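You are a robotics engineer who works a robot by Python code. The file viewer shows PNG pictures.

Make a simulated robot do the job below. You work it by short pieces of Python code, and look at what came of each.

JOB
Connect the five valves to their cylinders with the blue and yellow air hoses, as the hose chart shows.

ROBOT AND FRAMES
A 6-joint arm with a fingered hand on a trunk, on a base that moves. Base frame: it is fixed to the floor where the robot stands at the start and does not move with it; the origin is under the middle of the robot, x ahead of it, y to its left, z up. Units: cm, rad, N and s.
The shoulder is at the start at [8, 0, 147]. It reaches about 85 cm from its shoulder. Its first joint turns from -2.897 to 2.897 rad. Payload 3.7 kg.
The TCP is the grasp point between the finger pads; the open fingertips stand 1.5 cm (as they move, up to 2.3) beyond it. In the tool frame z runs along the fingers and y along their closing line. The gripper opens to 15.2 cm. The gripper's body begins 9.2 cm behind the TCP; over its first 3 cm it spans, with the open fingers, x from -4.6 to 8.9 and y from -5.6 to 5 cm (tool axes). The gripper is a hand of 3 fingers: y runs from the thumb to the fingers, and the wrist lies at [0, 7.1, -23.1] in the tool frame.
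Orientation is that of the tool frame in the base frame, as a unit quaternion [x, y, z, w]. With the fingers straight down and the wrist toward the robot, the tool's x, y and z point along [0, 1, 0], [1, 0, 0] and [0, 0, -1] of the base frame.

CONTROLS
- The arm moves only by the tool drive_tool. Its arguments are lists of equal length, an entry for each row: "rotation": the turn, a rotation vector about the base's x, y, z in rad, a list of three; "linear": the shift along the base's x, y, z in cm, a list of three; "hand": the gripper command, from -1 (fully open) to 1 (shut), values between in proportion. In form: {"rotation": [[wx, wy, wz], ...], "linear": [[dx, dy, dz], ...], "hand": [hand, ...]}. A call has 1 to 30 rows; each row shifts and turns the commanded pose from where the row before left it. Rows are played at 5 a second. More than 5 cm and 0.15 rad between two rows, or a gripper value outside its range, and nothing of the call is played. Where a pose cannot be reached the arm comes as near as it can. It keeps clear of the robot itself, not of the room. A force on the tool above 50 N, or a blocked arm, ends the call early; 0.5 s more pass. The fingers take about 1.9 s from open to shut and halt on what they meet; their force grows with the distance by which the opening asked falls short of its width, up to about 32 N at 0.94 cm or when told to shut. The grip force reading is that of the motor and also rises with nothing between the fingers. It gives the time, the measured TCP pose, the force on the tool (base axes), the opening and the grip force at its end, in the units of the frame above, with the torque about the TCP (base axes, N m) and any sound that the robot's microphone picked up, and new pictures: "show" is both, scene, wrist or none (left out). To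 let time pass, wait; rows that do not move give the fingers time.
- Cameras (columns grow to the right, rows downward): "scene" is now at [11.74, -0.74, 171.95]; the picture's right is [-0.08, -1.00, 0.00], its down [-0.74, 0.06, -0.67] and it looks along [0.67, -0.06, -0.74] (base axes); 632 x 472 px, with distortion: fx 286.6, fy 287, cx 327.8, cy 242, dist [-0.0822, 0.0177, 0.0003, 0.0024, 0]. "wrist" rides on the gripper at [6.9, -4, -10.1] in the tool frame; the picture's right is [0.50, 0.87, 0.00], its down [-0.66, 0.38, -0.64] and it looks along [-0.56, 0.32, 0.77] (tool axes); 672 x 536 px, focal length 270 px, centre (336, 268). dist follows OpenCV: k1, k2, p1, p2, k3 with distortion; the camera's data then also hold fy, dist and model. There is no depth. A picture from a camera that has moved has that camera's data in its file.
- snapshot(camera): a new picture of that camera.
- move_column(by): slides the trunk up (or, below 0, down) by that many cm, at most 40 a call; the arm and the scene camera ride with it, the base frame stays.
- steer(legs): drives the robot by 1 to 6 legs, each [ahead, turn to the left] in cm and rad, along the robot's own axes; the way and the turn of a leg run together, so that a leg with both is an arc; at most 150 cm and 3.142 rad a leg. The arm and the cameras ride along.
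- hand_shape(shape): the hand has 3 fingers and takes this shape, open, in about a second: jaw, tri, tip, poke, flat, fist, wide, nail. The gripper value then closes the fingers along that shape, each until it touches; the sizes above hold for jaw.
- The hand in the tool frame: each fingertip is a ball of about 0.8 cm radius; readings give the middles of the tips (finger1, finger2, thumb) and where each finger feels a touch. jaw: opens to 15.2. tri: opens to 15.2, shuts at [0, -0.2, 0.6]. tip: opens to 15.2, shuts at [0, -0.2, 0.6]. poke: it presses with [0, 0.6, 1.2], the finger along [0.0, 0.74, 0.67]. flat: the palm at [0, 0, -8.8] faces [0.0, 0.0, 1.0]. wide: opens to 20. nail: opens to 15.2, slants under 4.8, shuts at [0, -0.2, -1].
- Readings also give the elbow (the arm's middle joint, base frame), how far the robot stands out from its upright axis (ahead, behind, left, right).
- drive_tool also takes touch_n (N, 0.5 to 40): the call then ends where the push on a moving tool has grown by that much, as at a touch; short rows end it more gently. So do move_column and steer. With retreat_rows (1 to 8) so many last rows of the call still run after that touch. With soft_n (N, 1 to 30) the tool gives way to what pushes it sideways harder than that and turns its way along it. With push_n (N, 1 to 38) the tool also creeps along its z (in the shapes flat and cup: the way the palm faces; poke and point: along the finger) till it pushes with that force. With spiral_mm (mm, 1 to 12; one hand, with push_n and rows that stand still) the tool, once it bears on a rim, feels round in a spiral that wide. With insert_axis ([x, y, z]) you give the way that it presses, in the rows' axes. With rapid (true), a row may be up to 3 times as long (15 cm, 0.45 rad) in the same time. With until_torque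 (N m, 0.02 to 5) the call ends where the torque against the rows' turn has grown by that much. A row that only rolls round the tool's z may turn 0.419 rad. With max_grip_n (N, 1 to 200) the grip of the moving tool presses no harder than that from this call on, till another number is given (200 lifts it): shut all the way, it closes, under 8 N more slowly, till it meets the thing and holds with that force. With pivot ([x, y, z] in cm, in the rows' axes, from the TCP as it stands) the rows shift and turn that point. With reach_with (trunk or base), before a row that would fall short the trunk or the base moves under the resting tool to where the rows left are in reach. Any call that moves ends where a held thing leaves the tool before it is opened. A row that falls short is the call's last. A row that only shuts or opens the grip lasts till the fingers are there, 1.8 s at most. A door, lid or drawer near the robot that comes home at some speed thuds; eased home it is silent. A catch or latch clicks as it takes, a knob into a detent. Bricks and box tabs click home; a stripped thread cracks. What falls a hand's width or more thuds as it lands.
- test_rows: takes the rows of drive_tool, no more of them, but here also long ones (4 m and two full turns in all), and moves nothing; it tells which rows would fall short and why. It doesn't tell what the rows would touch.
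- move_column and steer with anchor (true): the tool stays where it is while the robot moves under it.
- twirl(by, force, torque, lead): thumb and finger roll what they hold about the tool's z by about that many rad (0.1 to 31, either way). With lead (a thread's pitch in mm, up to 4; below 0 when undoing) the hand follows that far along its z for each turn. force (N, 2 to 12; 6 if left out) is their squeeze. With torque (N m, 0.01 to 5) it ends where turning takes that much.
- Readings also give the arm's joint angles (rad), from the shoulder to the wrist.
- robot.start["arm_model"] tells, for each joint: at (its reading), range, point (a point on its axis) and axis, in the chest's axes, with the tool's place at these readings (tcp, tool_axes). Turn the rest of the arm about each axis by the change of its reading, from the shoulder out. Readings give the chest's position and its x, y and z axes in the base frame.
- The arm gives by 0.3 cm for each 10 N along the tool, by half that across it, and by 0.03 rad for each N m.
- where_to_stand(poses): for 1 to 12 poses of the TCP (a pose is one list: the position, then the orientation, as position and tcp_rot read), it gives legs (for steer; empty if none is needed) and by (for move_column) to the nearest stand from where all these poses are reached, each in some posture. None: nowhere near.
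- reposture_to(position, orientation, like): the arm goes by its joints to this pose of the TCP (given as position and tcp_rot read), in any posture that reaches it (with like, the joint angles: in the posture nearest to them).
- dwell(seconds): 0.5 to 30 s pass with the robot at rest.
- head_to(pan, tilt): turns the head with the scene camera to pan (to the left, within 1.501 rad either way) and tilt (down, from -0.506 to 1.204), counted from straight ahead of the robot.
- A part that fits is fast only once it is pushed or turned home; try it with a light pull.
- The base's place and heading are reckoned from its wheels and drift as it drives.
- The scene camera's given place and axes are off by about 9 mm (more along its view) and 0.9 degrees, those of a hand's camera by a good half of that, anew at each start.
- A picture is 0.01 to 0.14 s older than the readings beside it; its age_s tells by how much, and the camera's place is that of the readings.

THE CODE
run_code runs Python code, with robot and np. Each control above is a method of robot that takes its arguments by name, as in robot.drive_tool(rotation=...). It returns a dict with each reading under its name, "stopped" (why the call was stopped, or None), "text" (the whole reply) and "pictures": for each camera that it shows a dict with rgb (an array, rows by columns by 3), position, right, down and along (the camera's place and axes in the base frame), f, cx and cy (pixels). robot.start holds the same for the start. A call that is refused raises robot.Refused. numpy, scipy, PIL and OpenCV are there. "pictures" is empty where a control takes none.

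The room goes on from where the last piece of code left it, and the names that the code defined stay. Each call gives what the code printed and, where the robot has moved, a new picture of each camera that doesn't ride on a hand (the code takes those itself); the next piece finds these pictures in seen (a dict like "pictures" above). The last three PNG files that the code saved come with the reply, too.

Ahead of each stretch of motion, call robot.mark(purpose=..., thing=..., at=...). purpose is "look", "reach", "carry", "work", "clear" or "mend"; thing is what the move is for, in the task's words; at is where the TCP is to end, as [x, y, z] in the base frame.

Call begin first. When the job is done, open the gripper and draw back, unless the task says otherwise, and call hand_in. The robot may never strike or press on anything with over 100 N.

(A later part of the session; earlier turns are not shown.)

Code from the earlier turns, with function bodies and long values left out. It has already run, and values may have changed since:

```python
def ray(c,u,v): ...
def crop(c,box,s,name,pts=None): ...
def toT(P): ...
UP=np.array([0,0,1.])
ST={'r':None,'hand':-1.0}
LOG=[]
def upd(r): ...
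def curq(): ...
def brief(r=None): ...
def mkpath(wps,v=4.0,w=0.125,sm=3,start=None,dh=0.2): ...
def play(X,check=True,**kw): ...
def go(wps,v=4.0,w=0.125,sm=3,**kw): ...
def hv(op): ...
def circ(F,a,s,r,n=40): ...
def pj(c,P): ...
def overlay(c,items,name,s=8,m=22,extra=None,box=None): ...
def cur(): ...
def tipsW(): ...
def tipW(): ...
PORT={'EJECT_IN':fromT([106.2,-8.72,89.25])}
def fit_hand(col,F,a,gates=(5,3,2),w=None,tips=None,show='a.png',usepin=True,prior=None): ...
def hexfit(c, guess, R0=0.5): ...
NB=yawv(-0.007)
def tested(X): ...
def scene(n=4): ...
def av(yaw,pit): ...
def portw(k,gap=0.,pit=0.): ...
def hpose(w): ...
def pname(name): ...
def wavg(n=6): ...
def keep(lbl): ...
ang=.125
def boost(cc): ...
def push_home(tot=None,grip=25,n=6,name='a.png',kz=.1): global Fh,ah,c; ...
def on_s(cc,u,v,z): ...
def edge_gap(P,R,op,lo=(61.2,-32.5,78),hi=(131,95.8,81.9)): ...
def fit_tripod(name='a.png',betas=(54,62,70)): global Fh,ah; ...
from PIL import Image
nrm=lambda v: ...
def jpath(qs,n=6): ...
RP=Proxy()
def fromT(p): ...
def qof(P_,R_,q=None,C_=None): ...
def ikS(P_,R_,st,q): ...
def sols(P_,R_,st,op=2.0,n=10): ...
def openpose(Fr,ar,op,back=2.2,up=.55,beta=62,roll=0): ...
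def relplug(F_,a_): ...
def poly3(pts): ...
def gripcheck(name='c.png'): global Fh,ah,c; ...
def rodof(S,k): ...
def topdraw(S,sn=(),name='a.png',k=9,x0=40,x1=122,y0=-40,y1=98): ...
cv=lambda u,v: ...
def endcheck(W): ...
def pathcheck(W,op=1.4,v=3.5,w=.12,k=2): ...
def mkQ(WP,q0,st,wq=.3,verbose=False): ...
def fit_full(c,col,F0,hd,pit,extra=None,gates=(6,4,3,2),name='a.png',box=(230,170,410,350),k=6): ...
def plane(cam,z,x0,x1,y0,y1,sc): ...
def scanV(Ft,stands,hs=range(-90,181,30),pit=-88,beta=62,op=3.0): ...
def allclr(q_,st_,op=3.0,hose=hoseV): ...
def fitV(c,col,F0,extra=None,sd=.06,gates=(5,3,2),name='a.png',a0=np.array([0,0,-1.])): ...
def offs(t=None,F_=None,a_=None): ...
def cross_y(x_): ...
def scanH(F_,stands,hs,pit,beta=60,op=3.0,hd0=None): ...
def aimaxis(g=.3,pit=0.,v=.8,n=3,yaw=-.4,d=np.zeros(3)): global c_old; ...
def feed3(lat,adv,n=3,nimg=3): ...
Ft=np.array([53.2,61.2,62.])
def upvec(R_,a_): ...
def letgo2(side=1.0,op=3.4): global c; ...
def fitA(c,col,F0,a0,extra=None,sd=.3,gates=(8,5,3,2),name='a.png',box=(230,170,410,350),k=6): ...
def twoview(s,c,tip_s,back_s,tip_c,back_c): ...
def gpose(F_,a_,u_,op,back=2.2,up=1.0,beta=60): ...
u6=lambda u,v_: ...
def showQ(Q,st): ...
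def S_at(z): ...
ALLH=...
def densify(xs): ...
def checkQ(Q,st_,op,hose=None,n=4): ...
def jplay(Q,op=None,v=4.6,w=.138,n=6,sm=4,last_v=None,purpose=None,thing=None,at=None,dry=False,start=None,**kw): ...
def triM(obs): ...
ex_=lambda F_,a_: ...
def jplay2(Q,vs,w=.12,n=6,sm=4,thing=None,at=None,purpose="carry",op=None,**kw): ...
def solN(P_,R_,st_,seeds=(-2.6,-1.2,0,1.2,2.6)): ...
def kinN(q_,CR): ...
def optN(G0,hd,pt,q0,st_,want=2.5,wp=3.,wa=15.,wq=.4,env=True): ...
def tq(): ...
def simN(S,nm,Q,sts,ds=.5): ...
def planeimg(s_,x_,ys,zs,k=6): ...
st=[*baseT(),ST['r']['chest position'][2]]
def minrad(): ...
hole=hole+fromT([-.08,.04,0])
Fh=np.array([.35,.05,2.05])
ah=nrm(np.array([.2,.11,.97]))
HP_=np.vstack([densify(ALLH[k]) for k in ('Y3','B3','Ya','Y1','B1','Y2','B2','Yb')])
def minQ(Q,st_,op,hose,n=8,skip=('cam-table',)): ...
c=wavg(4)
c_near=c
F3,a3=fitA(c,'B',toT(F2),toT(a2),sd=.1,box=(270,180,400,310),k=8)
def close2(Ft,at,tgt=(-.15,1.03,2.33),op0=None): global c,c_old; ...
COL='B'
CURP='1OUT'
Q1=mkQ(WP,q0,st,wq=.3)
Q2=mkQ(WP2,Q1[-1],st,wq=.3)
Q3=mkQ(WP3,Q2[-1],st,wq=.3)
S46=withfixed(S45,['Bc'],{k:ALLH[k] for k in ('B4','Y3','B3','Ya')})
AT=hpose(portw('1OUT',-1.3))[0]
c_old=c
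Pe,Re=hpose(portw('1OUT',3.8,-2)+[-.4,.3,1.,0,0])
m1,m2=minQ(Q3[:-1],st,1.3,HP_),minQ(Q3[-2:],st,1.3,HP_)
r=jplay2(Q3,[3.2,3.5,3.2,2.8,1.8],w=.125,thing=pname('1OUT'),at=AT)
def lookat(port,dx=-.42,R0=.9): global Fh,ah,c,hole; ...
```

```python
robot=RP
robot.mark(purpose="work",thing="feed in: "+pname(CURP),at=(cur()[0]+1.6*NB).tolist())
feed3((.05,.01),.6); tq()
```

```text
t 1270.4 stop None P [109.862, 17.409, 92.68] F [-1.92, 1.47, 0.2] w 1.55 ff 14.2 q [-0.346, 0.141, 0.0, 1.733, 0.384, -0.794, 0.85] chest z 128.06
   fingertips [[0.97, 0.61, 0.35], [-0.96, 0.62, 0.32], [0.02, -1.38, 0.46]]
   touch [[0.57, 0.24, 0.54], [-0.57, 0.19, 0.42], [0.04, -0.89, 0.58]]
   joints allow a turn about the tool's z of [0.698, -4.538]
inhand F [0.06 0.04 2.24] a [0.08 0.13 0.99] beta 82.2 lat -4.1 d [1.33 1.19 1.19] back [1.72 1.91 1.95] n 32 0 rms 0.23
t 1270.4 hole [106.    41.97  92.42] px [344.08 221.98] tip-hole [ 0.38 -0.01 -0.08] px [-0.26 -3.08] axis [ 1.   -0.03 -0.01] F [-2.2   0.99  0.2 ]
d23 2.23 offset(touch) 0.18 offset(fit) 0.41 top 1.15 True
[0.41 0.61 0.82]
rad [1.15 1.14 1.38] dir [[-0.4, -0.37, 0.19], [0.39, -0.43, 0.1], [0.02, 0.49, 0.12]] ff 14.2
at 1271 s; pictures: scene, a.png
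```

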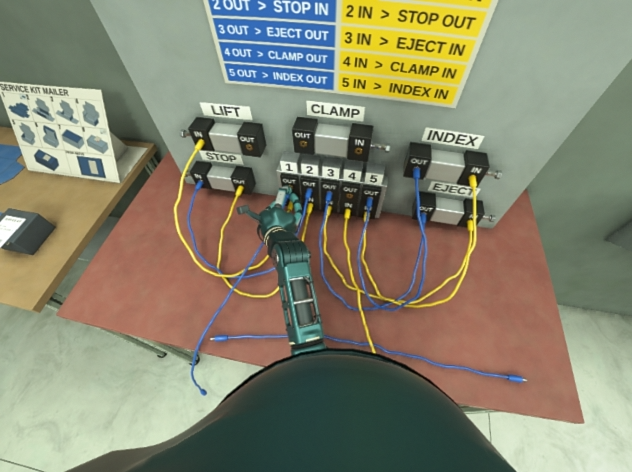

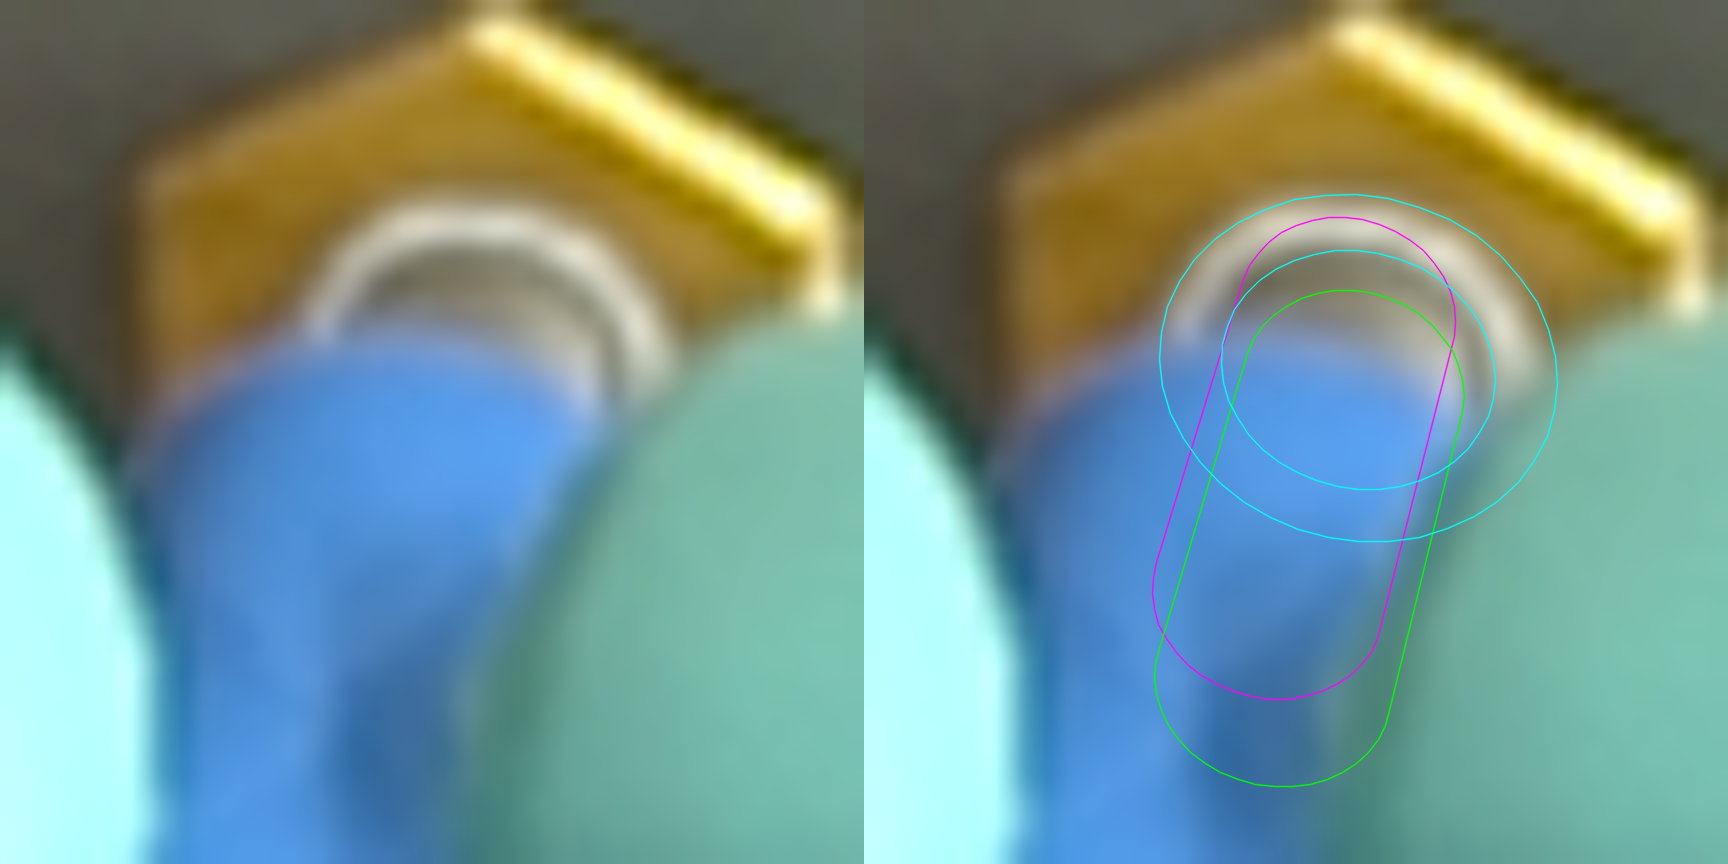

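```python
robot=RP
push_home(tot=1.95,grip=24,kz=0.); tq()
```

```text
travel 1.95
t 1272.6 stop None P [110.806, 17.101, 92.69] F [-17.42, 1.56, 2.1] w 1.57 ff 24.4 q [-0.33, 0.178, 0.0, 1.681, 0.408, -0.791, 0.824] chest z 128.25
   mean force [-16.4, 2.12, 1.86]
   fingertips [[0.91, 0.48, 0.4], [-0.89, 0.57, 0.21], [0.02, -1.38, 0.46]]
   touch [[0.52, 0.2, 0.38], [-0.68, 0.19, 0.4], [-0.03, -0.86, 0.46]]
   joints allow a turn about the tool's z of [0.698, -4.538]
   heard snap
inhand F [0.09 0.07 2.01] a [0.07 0.17 0.98] beta 81.7 lat -6.4 d [1.14 1.17 1.17] back [1.45 1.75 1.77] n 34 0 rms 0.19
tip-hole [ 1.23 -0.07  0.04] axis [ 1.   -0.07 -0.  ] F [-16.45  -1.67   1.86] HEARD snap
t 1273.9 stop None P [110.686, 17.12, 92.63] F [5.92, -1.22, 1.5] w 1.53 ff 24.0 q [-0.339, 0.162, 0.0, 1.705, 0.393, -0.785, 0.836] chest z 128.26
   mean force [6.17, -1.14, 1.1]
   fingertips [[0.91, 0.48, 0.4], [-1.03, 0.46, 0.39], [0.02, -1.38, 0.46]]
   touch [[0.51, 0.14, 0.5], [-0.55, 0.25, 0.4], [-0.01, -0.9, 0.41]]
   joints allow a turn about the tool's z of [0.698, -4.538]
pull [6.27 0.3  1.1 ] moved [-0.13 -0.02 -0.03]
rad [1.03 1.13 1.38] dir [[-0.4, -0.34, 0.1], [0.48, -0.21, 0.01], [-0.03, 0.48, -0.05]] ff 24.0
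at 1274 s; pictures: scene, a.png
```

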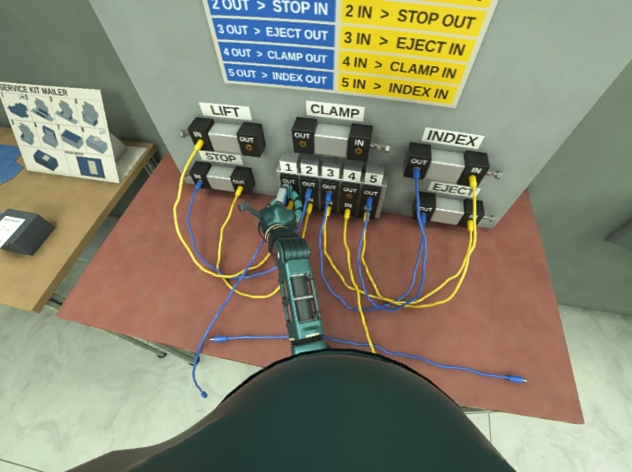

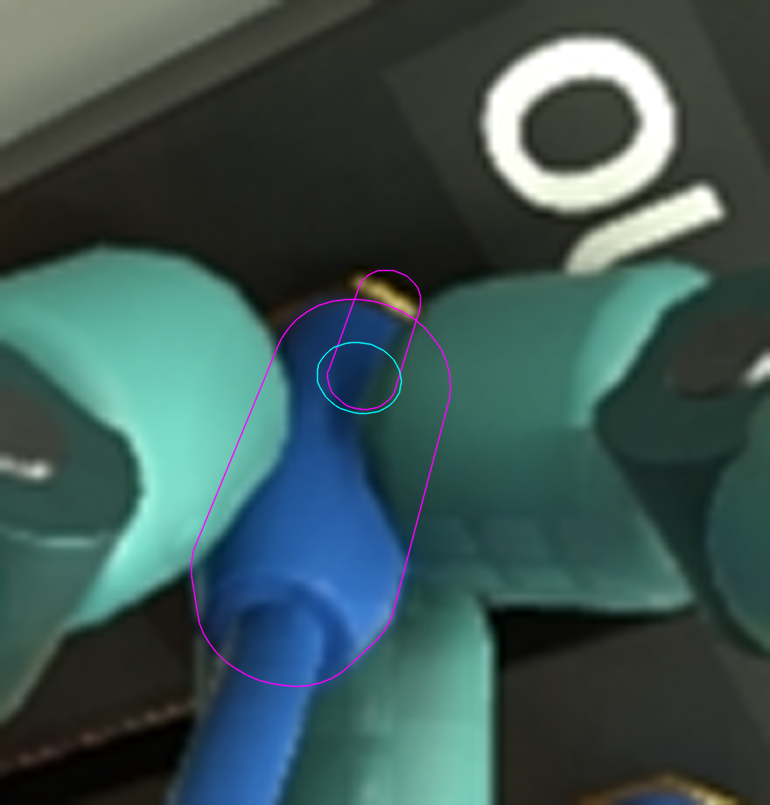

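```python
robot=RP
letgo2(side=.4,op=3.1); brief()
s=scene(8); s_B2=s; crop(s,(170,330,240,410),12,'a.png'); Image.fromarray(c['rgb']).resize((1008,804),Image.LANCZOS).save('b.png')
for t in np.linspace(0,1,14)[1:]: S46.clamp('BcL',np.array([101,42.6,93])*(1-t)+np.array([105.9,41.95,92.35])*t,av(0,0)); S46.step()
for i in range(10): S46.step()
F_,a_=S46.pose('BcR'); print(F_,ang(a_))
for z_ in (58,60,62,64): print(z_,on_s(s,203,393,z_).round(1))
```

```text
t 1276.7 stop None P [107.899, 18.322, 94.77] F [0.1, 0.2, -0.3] w 3.18 ff 0.0 q [-0.386, 0.108, 0.0, 1.857, 0.307, -0.864, 0.941] chest z 128.23
   fingertips [[2.07, 1.18, 0.56], [-2.14, 1.13, 0.59], [-0.01, -2.37, 0.65]]
   joints allow a turn about the tool's z of [0.873, -4.712]
[54.82 60.55 61.24] [156.6  -81.61]
58 [53.3 58.4 58. ]
60 [53.3 57.6 60. ]
62 [53.3 56.8 62. ]
64 [53.3 56.1 64. ]
at 1277 s; pictures: scene, c.png, a.png, b.png
```

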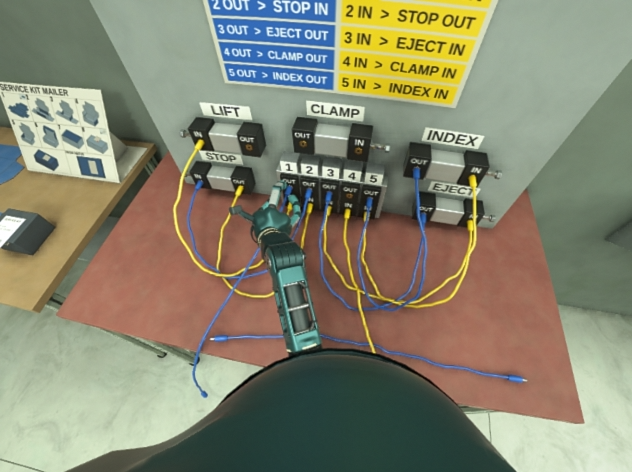

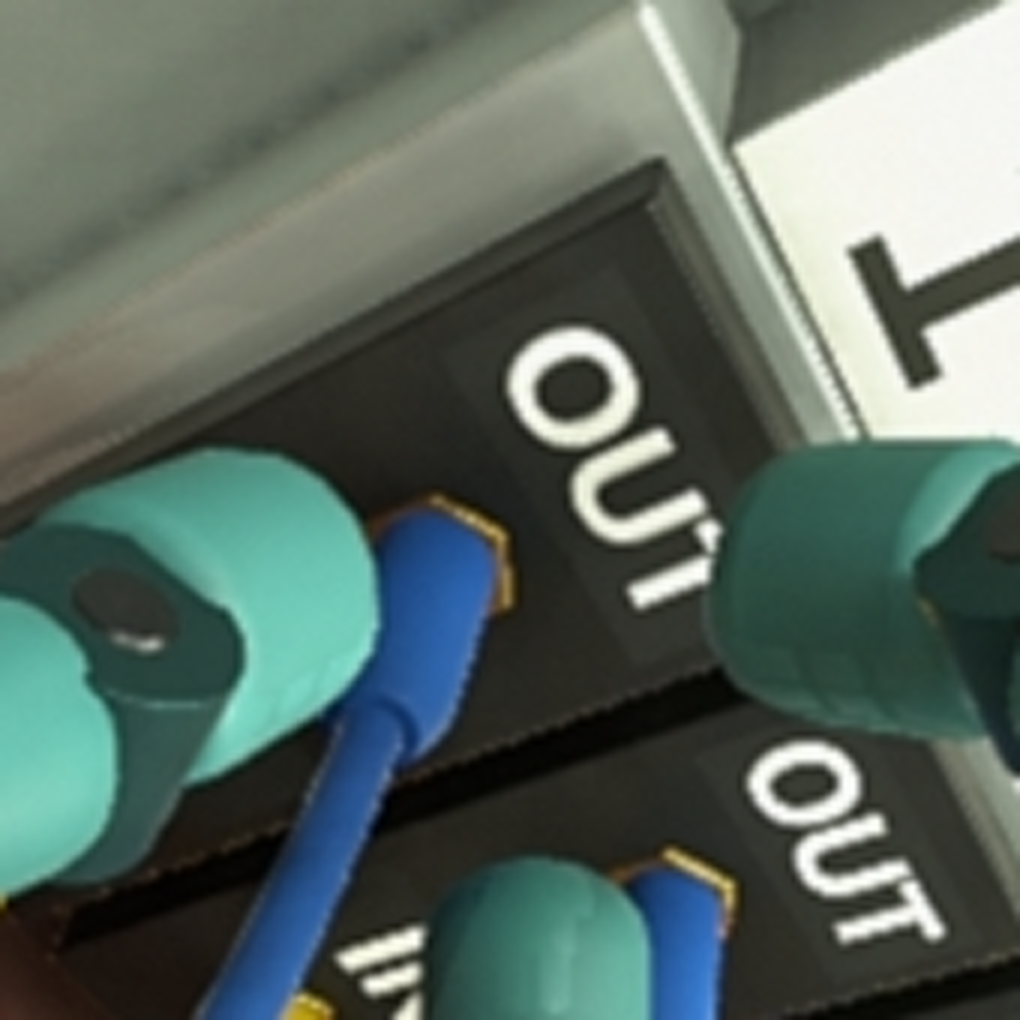

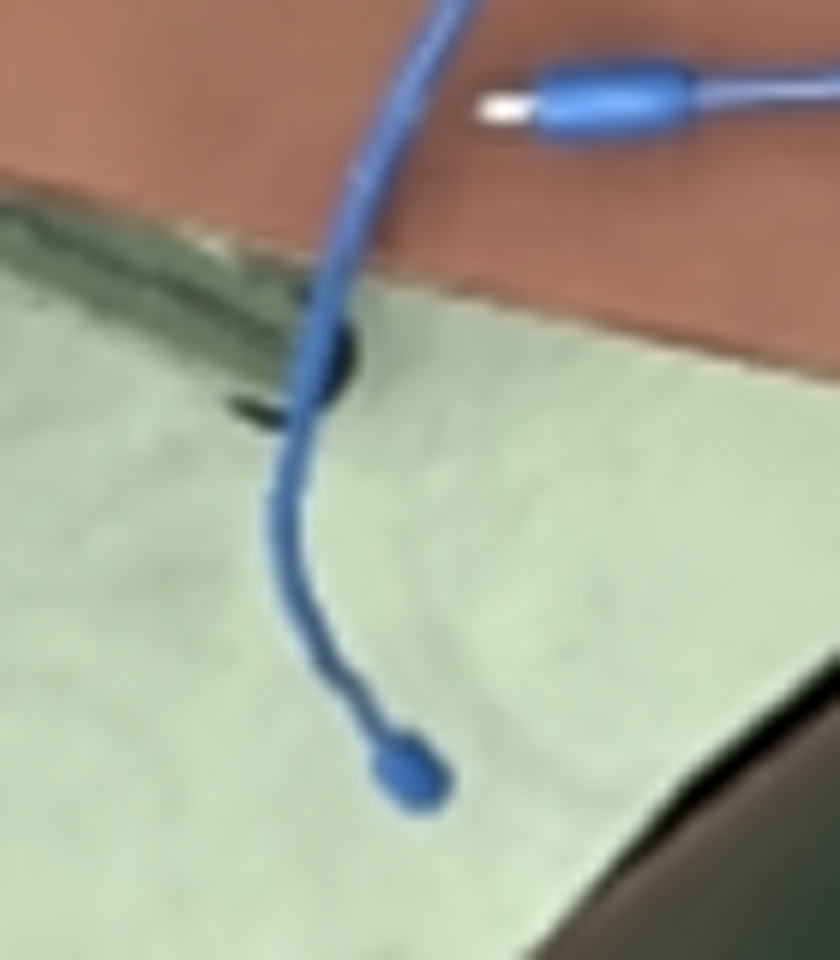

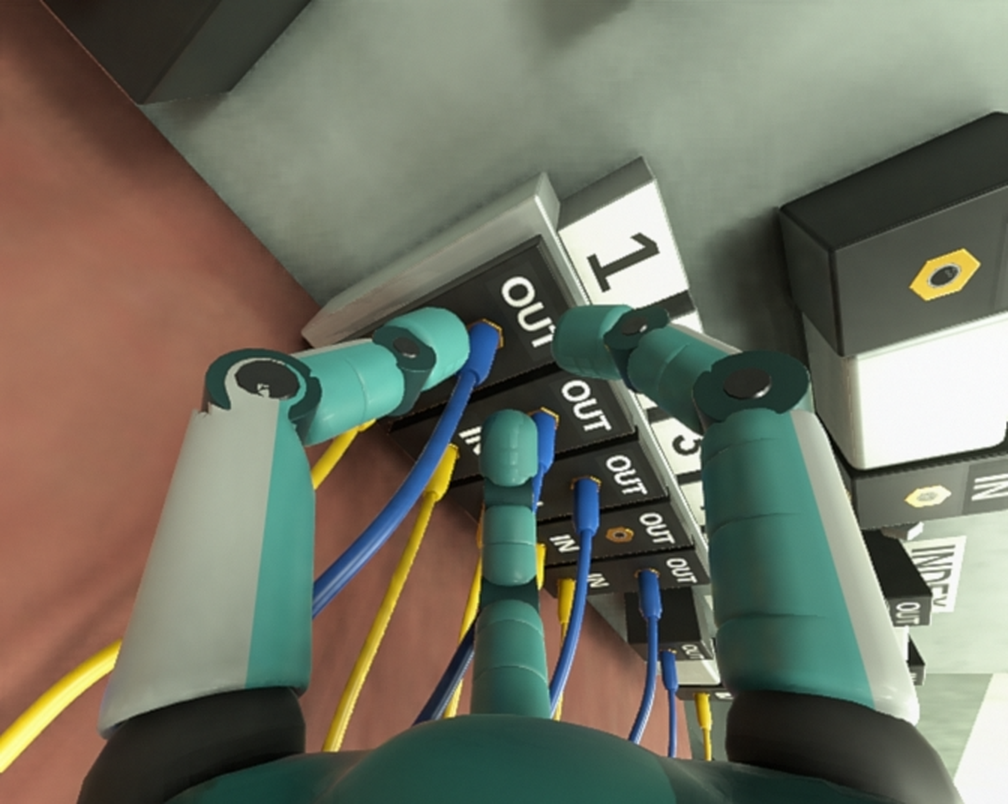

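```python
robot=RP
Fh=np.array([.3,.1,2.1]); ah=nrm(np.array([.2,.13,.97]))
tr=[on_s(s,u,v_,z_) for u,v_,z_ in ((255,252,85),(232,290,83.2),(210,325,82.5),(198,351,82.3))]; print(np.round(tr,1))
bk=on_s(s,202.3,392,63.7); fr=on_s(s,205,395.5,61); BcF=fr; Bca=nrm(fr-bk); print(BcF,ang(Bca))
Bc1=poly3([(105.9,41.95,92.35),(103,41.95,92.3),(97,42.5,89.5)]+[tuple(x) for x in tr]+[tuple(on_s(s,193.3,374,77)),tuple(on_s(s,197,385,70)),tuple(bk),tuple(fr)]); print(Bc1[-3:].round(1))
ALLH['Bc']=Bc1; HALL=np.vstack([densify(x_) for x_ in ALLH.values()])
for ro in (-50,-35,-20,-5,10):
    Pg,Rg=openpose(fromT(BcF),fromT(av(185,-79)),3.3,back=2.2,up=1.2,beta=65,roll=ro); ug=upvec(Rg,fromT(av(185,-79)))
    for q_,cl in sols(Pg,Rg,st,3.3): print(ro,ang(toT(ug)).round(0),q_,allclr(np.array(q_),st,3.3,densify(Bc1[:-3])))
```

```text
[[88.  47.2 85. ]
 [77.1 50.3 83.2]
 [67.7 52.8 82.5]
 [61.4 53.4 82.3]]
[52.8  56.42 61.  ] [-176.83  -75.6 ]
[[54.3 56.2 67.6]
 [53.7 56.4 64.8]
 [53.1 56.4 62. ]]
-50 [-124.    7.] [-1.69, 0.02, 1.32, -0.81, -1.36, -0.96] (np.float64(7.3), np.float64(3.5), np.float64(-0.1), np.float64(4.8))
-35 [-139.    9.] [-1.71, 0.13, 1.19, -0.75, -1.57, -0.79] (np.float64(8.5), np.float64(4.4), np.float64(0.2), np.float64(5.3))
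-20 [-155.   10.] [-1.7, 0.26, 1.0, -0.67, -1.72, -0.6] (np.float64(9.0), np.float64(5.2), np.float64(0.3), np.float64(5.6))
-5 [-170.   11.] [-1.67, 0.43, 0.73, -0.54, -1.8, -0.39] (np.float64(9.3), np.float64(6.0), np.float64(0.7), np.float64(6.3))
at 1277 s; pictures: none, as the robot has not moved
```

```python
robot=RP
Bca=av(185,-77); Pg,Rg=openpose(fromT(BcF),fromT(Bca),4.6,back=2.2,up=1.2,beta=65,roll=-26); ug=upvec(Rg,fromT(Bca))
qg=ikS(Pg,Rg,st,np.array([-1.7,.2,1.1,-.7,-1.65,-.7])); qpre=ikS(Pg+5.5*ug-1.0*UP,Rg,st,qg[0]); qhi=ikS(Pg+9*ug+9*UP,Rg,st,qpre[0]); print(qg,qpre,qhi)
P,R=cur(); q1=qof(P+fromT([-4.5,.5,8]),R)
Q=[curq(),q1,np.array([-1.2,.2,2.15,-.12,-1.4,.3]),np.array([-1.9,.15,1.85,-.68,-1.75,-.45]),qpre[0]]
checkQ(Q,st,3.5,n=8); m=minQ(Q[1:],st,4.,HALL); print(m)
```

```text
(array([-1.7 ,  0.2 ,  1.11, -0.68, -1.66, -0.71]), np.float64(0.0), 'cam-table', np.float64(-12.0)) (array([-1.85,  0.14,  1.19, -0.63, -1.77, -0.6 ]), np.float64(0.0), 'cam-table', np.float64(-11.9)) (array([-1.96,  0.08,  1.7 , -0.71, -2.01, -0.8 ]), np.float64(5.7), 'cam-table', np.float64(-2.3))
[-0.47  0.1   2.19  0.17 -1.17  1.11] [ 97.  43. 103.] [1. 6.] 0 armT,handT,hand-hose,arm-hose,env [ 8.  10.8  2.2  9.   0.4] hand-cyl
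[-1.2   0.2   2.15 -0.12 -1.4   0.3 ] [ 71.  71. 106.] [67. 13.] -53 armT,handT,hand-hose,arm-hose,env [ 8.9 17.7  9.1 11.6  6.3] hand-cyl
[-1.9   0.15  1.85 -0.68 -1.75 -0.45] [43. 69. 86.] [106. -39.] -102 armT,handT,hand-hose,arm-hose,env [10.5  9.8 14.5 15.3  1.3] cam-table
[-1.85  0.14  1.19 -0.63 -1.77 -0.6 ] [48. 53. 63.] [125. -84.] -86 armT,handT,hand-hose,arm-hose,env [ 12.7   9.3   3.3   9.9 -11.9] cam-table
[6.2 3.2]
at 1277 s; pictures: none, as the robot has not moved
```

```python
robot=RP
Q[3]=np.array([-1.85,.08,1.85,-.62,-1.75,-.42]); m=minQ(Q[1:],st,4.,HALL); print(m); assert m.min()>=3
robot.mark(purpose="reach",thing="the blue hose's other plug (LIFT OUT)",at=Pg.tolist())
ps=jpath(Q,6); h0=ST['hand']; W=[(P_,R_,h0+(hv(4.6)-h0)*np.clip((i-10)/6,0,1),2.5 if i<3 else 4.7 if i<21 else 3.) for i,(P_,R_) in enumerate(ps)]
X=mkpath(W,w=.138,sm=4); print(len(X)); r=play(tested(X)); brief()
c=wavg(4); c_pre=c; overlay(c,[(fromT(BcF),fromT(Bca))],'a.png',5,box=(200,170,400,370))
```

```text
[6.2 3.1]
34
t 1284.3 stop None P [58.807, 40.823, 63.38] F [0.48, 1.11, -0.2] w 4.5 ff 0.0 q [-1.852, 0.141, 0.0, 1.199, -0.628, -1.789, -0.607] chest z 128.23
   fingertips [[2.67, 1.52, 0.69], [-2.69, 1.44, 0.59], [0.02, -3.07, 0.57]]
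   joints allow a turn about the tool's z of [3.84, -2.094]
at 1284 s; pictures: scene, a.png
```

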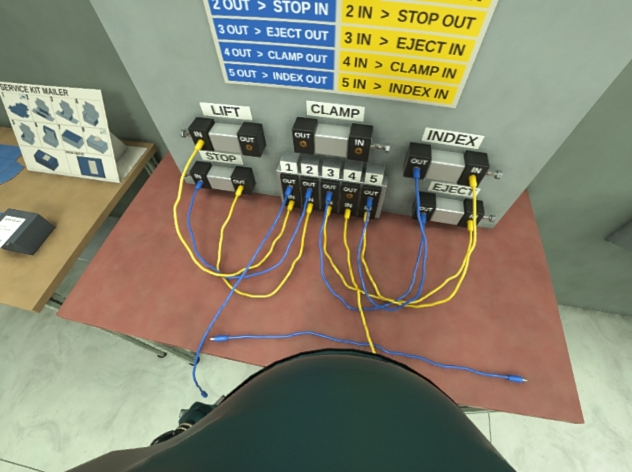

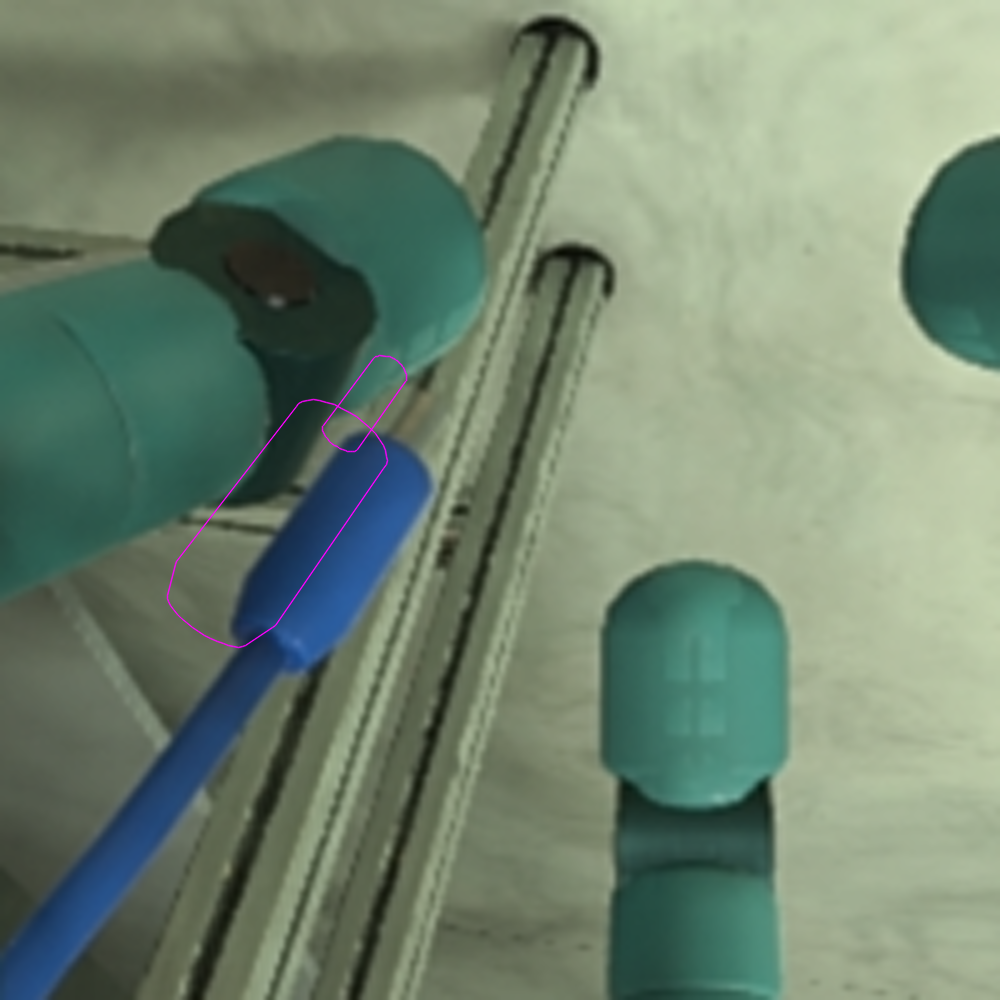

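```python
robot=RP
s=scene(8)
d=fromT(BcF)-c['position']; Fg=c['position']+ray(c,276.5,265)/np.linalg.norm(ray(c,276.5,265))*np.linalg.norm(d)
F2,a2=fitA(c,'B',toT(Fg),Bca,sd=.15,gates=(10,6,4,3,2),box=(220,220,320,320),k=9); relplug(F2,a2)
tip_c=pj(c,F2+1.3*a2)[0]; bk_c=pj(c,F2-2.86*a2)[0]
t2=triM([('s',s,(203.7,393.8)),('c',c,pj(c,F2-1.43*a2)[0])]); print('size fit middle',toT(F2-1.43*a2))
crop(s,(185,375,225,410),20,'b.png',pts=pj(s,np.array([F2+1.3*a2,F2,F2-2.86*a2,tipsW()[1],tipsW()[2]])));
```

```text
[52.4  57.27 60.72] [-0.21 -0.04 -0.98] [-170.  -78.] 117 20
left -1.16 up -4.75 back 1.61 beta 65.1 skew 0.9
[52.81 56.66 62.35] [0.39, 0.39]
size fit middle [52.7  57.32 62.11]
at 1284 s; pictures: a.png, b.png
```

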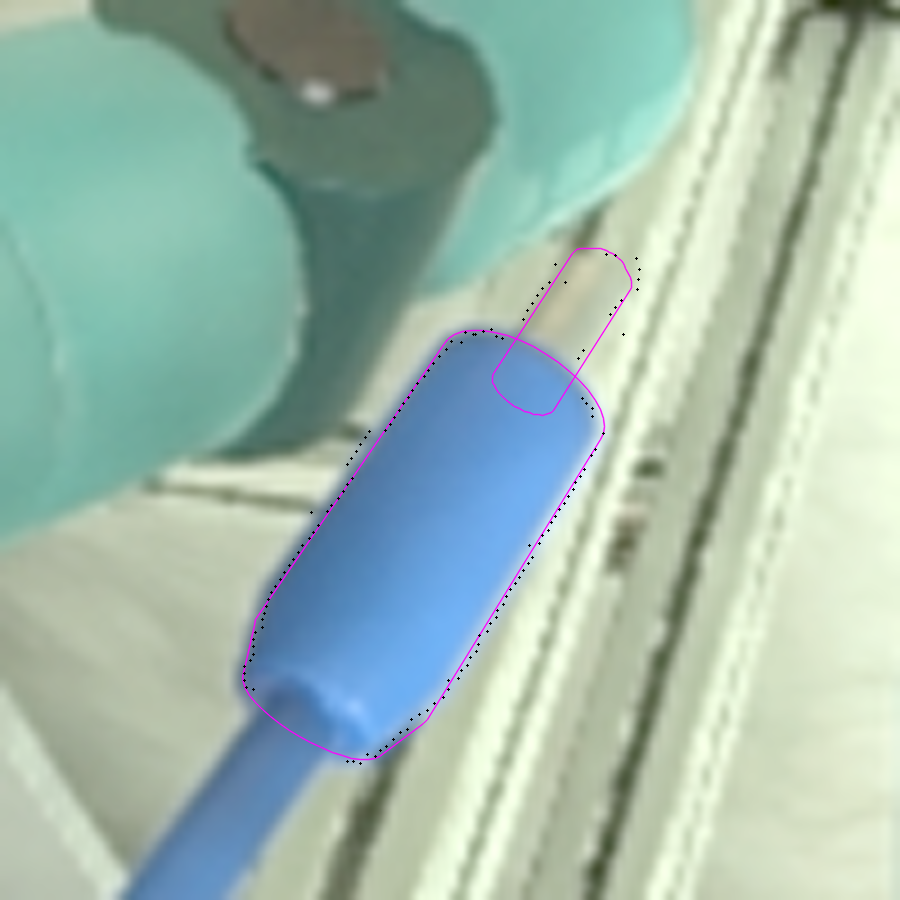

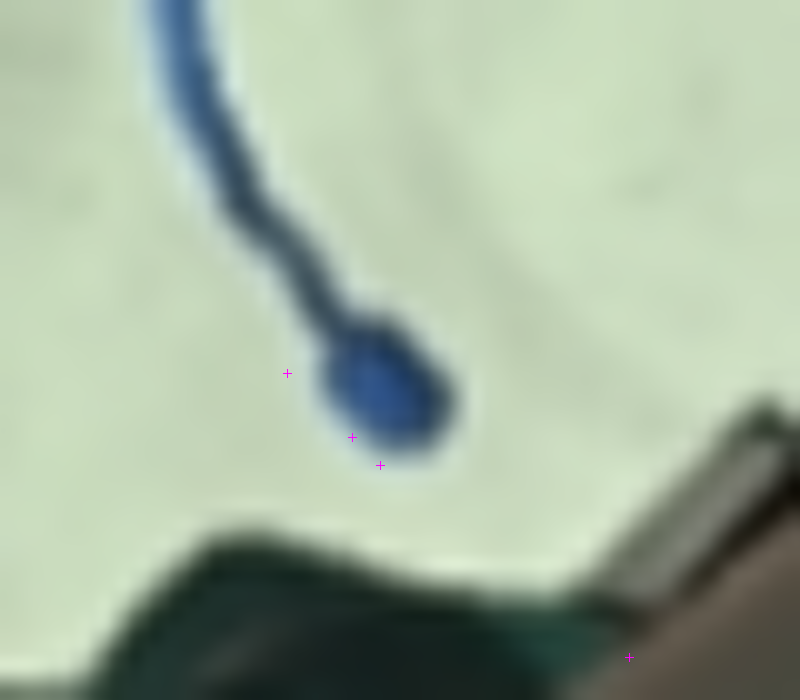

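```python
robot=RP
Pg,Rg=gpose(F2,a2,ug,3.4,back=2.15,up=1.2,beta=66); ug=upvec(Rg,a2)
o=ikS(Pg,Rg,st,curq()); eg=edge_gap(Pg,Rg,3.4); print(o,eg); assert eg[0]>1.5 and o[1]==0
r=go([(Pg+3.6*ug,Rg,hv(3.4),1.2),(Pg,Rg,hv(3.4),1.0)],sm=2); brief()
def near_fit(col):
    global c,c_near,F3,a3,Ft,at
    c=wavg(4); c_near=c
    F3,a3=fitA(c,col,toT(F2),toT(a2),sd=.1,gates=(10,6,4,3,2),box=(270,180,400,310),k=8); relplug(F3,a3)
    t1=triM([('c',c_pre,tip_c),('c',c,pj(c,F3+1.3*a3)[0])]); t2=triM([('c',c_pre,bk_c),('c',c,pj(c,F3-2.86*a3)[0])]); a_=nrm(t1-t2); print('length',np.linalg.norm(t1-t2).round(2))
    Ft,at=fromT(t2+2.86*a_),nrm(a3+fromT(a_)); relplug(Ft,at)
near_fit('B')
```

```text
(array([-1.69,  0.26,  1.01, -0.68, -1.65, -0.71]), np.float64(0.0), 'cam-table', np.float64(-12.0)) (np.float64(6.27), 27)
t 1286.3 stop None P [64.465, 43.92, 62.87] F [-0.79, -0.41, -0.2] w 3.44 ff 0.0 q [-1.676, 0.264, 0.0, 1.009, -0.677, -1.644, -0.714] chest z 128.23
   fingertips [[2.24, 1.32, 0.57], [-2.15, 1.31, 0.57], [-0.01, -2.56, 0.53]]
   joints allow a turn about the tool's z of [4.014, -1.92]
[52.45 57.5  60.71] [-0.19  0.02 -0.98] [174. -79.] 152 22
left 0.0 up 1.24 back 2.16 beta 69.0 skew -1.9
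[52.27 57.72 59.08] [0.07, 0.07]
[53.   57.41 63.52] [0.03, 0.03]
length 4.51
left -0.02 up 1.17 back 2.13 beta 70.4 skew -2.7
at 1286 s; pictures: scene, a.png
```

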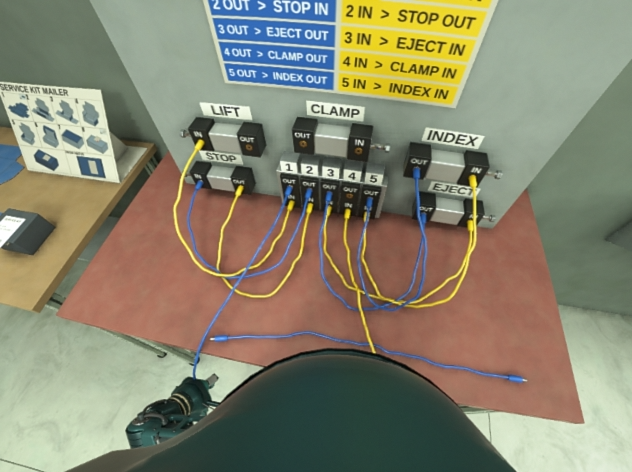

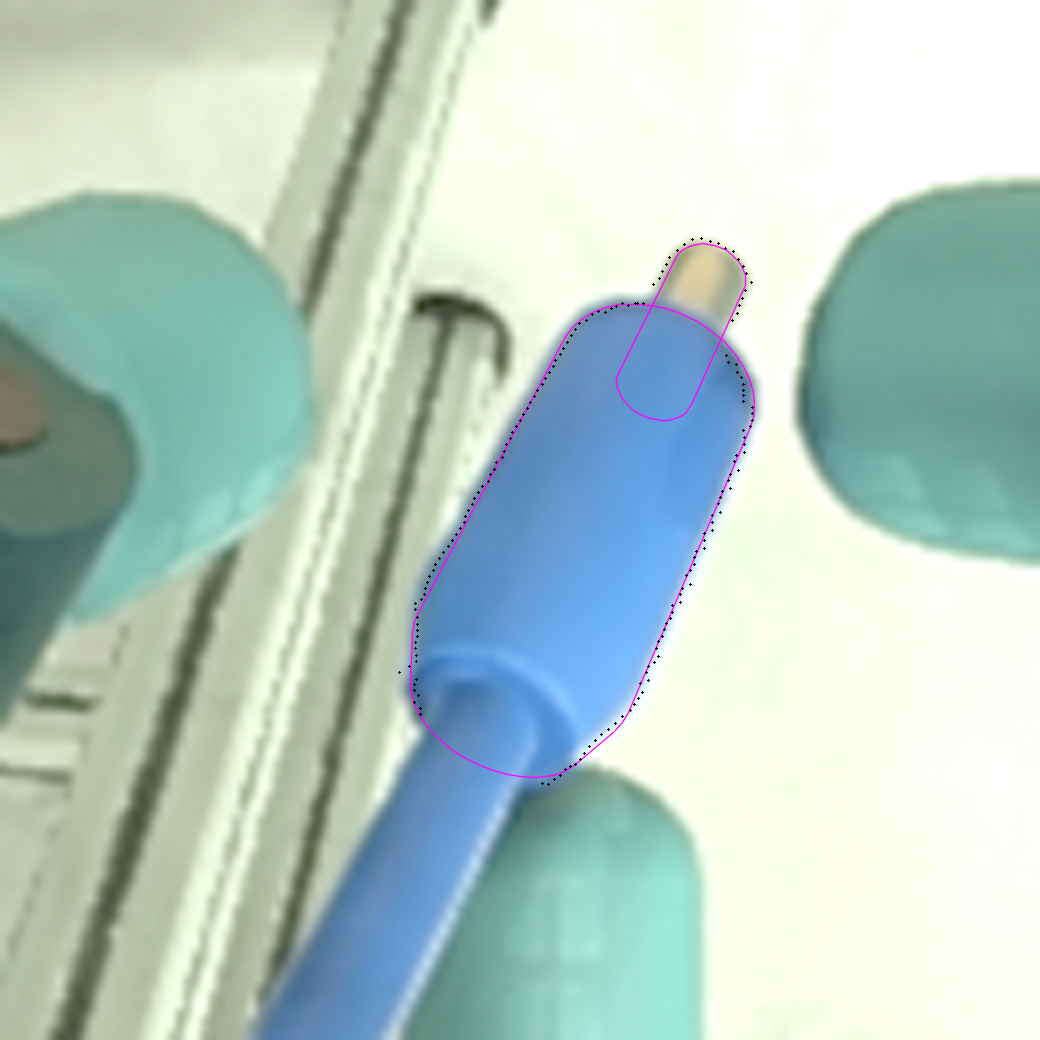

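```python
robot=RP
COL='B'; CURP='LIFT_OUT'
close2(F3,a3,tgt=(-.08,1.24,2.2))
```

```text
left 0.0 up 1.24 back 2.16 beta 69.0 skew -1.9
shift [ 0.05 -0.07  0.03]
t 1288.0 stop None P [64.566, 43.862, 62.85] F [-0.39, -0.81, -0.2] w 2.02 ff 9.7 q [-1.674, 0.26, 0.0, 1.016, -0.679, -1.644, -0.717] chest z 128.23
   mean force [0.06, -0.24, -0.06]
   fingertips [[1.21, 0.69, 0.52], [-0.94, 0.42, 0.18], [0.01, -1.73, 0.46]]
   touch [[0.83, 0.2, 0.68], [-0.35, 0.09, 0.18], [0.09, -1.13, 0.43]]
   joints allow a turn about the tool's z of [4.014, -1.92]
rad [1.39 1.03 1.73] dir [[-0.38, -0.49, 0.16], [0.59, -0.33, 0.0], [0.08, 0.6, -0.03]] ff 9.7
inhand F [ 0.45 -0.12  1.78] a [0.16 0.15 0.98] beta 78.0 lat -2.8 d [1.36 1.37 1.41] back [1.  1.7 1.6] n 65 17 rms 0.33
d23 2.37 offset(touch) 0.35 offset(fit) 0.73 top 1.39 True
world [53.01 57.21 61.07] [117.54 -82.62]
[0.73 0.42 0.89] [1.  1.7 1.6]
at 1288 s; pictures: scene, a.png
```

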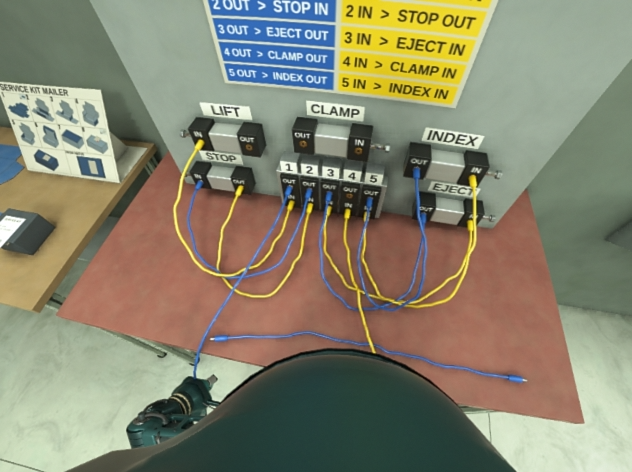

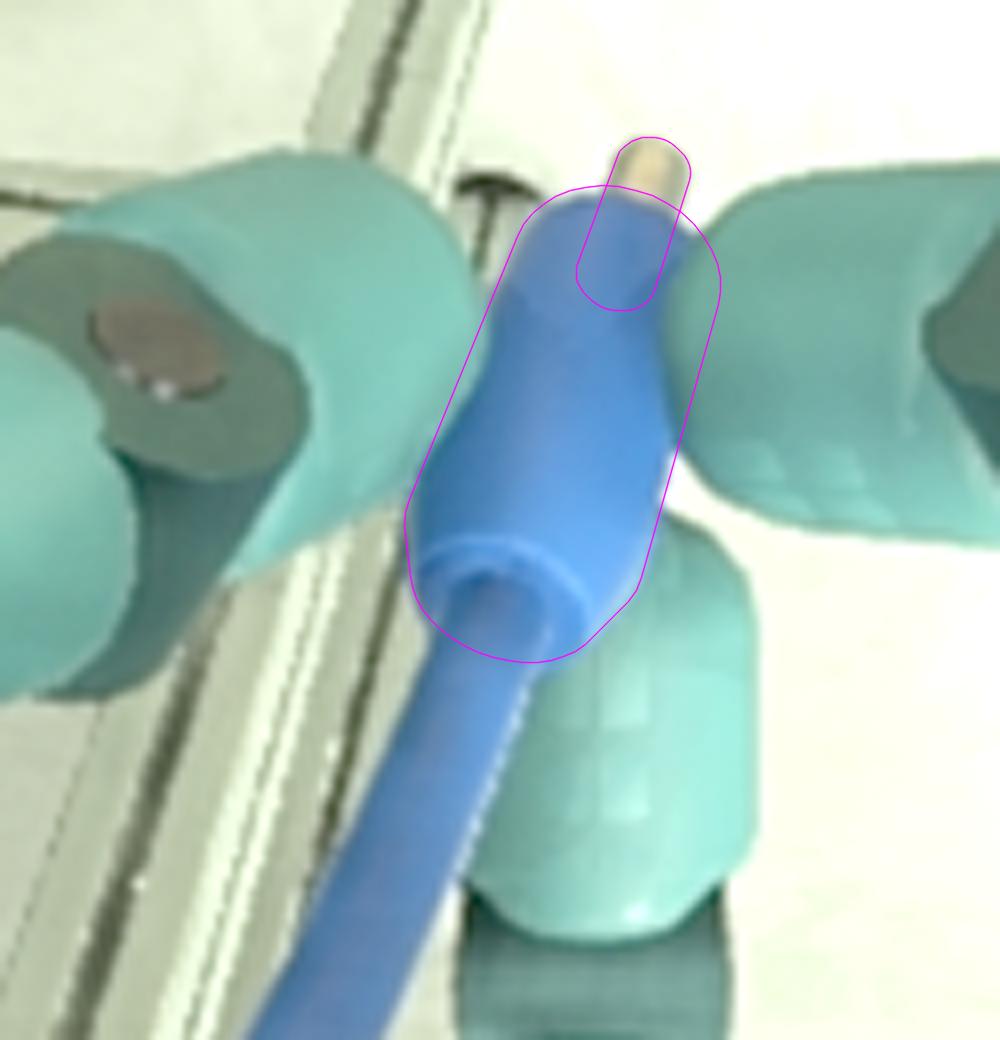

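```python
robot=RP
def reclose(dt,op=2.9):
    global c,c_old
    P,R=cur(); robot.mark(purpose="reach",thing="centre the grip: "+pname(CURP),at=(P+R@dt).tolist())
    r=upd(robot.drive_tool(rotation=[[0,0,0]]*5,linear=[[0,0,0],(R@dt).tolist(),[0,0,0],[0,0,0],[0,0,0]],hand=[hv(op),hv(op),hv(2.3),hv(1.6),hv(1.6)],max_grip_n=14)); ST['hand']=hv(1.6); brief(); tq()
    c=wavg(4); c_old=c; fit_tripod(betas=(64,72,80)); keep('tripod'); print(offs(),((Fh-np.array(ST['r']['fingertips']))@ah).round(2))
reclose(np.array([.22,-.3,-.35]))
```

```text
t 1290.1 stop None P [64.582, 43.402, 63.23] F [0.1, -0.1, 0.1] w 2.21 ff 10.6 q [-1.674, 0.241, 0.0, 1.052, -0.679, -1.66, -0.73] chest z 128.23
   mean force [-0.25, 0.12, 0.02]
   fingertips [[1.1, 0.69, 0.29], [-0.77, 0.56, 0.22], [0.07, -1.6, 0.48]]
   touch [[0.79, 0.22, 0.48], [-0.37, 0.14, 0.2], [0.2, -1.1, 0.26]]
   joints allow a turn about the tool's z of [4.014, -1.92]
rad [1.3  0.95 1.6 ] dir [[-0.31, -0.47, 0.19], [0.4, -0.42, -0.02], [0.13, 0.5, -0.22]] ff 10.6
inhand F [0.46 0.05 1.99] a [0.13 0.19 0.97] beta 78.1 lat -5.5 d [1.27 1.3  1.34] back [1.46 1.79 1.83] n 49 15 rms 0.44
d23 2.33 offset(touch) 0.27 offset(fit) 0.62 top 1.3 True
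world [52.95 56.85 61.12] [117.84 -79.97]
[0.63 0.4  0.89] [1.46 1.79 1.83]
at 1290 s; pictures: scene, a.png
```

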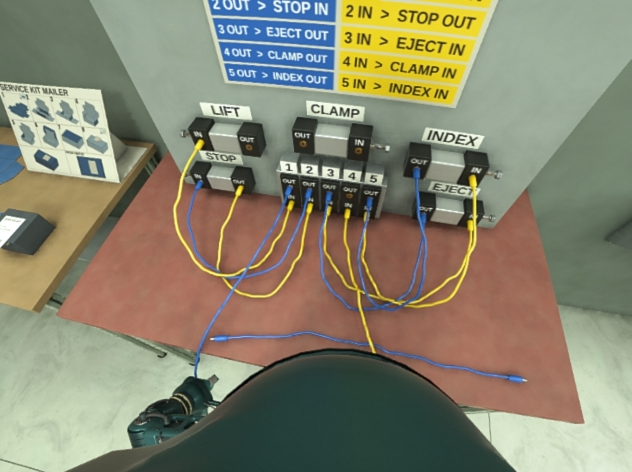

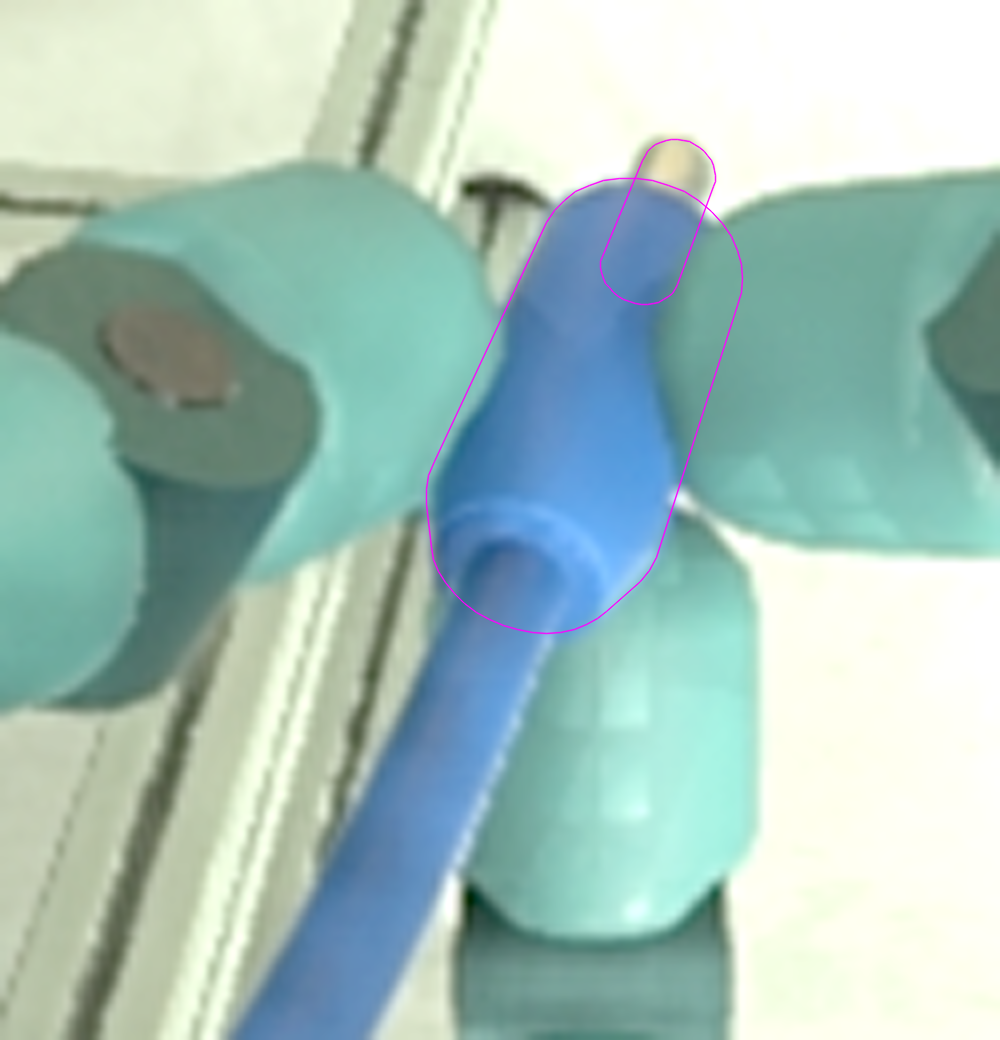

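```python
robot=RP
Image.fromarray(boost(c)['rgb']).resize((1344,1072),Image.LANCZOS).save('a.png')
Image.fromarray(boost(c_near)['rgb']).resize((1008,804),Image.LANCZOS).save('b.png')
for r_ in LOG[-4:]: print(r_['time'],r_['grip_width'],r_['finger_force'],r_['fingertips'],r_.get('touch'))
```

```text
1284.3 4.5 0.0 [[2.67, 1.52, 0.69], [-2.69, 1.44, 0.59], [0.02, -3.07, 0.57]] None
1286.3 3.44 0.0 [[2.24, 1.32, 0.57], [-2.15, 1.31, 0.57], [-0.01, -2.56, 0.53]] None
1288.0 2.02 9.7 [[1.21, 0.69, 0.52], [-0.94, 0.42, 0.18], [0.01, -1.73, 0.46]] [[0.83, 0.2, 0.68], [-0.35, 0.09, 0.18], [0.09, -1.13, 0.43]]
1290.1 2.21 10.6 [[1.1, 0.69, 0.29], [-0.77, 0.56, 0.22], [0.07, -1.6, 0.48]] [[0.79, 0.22, 0.48], [-0.37, 0.14, 0.2], [0.2, -1.1, 0.26]]
at 1290 s; pictures: a.png, b.png
```

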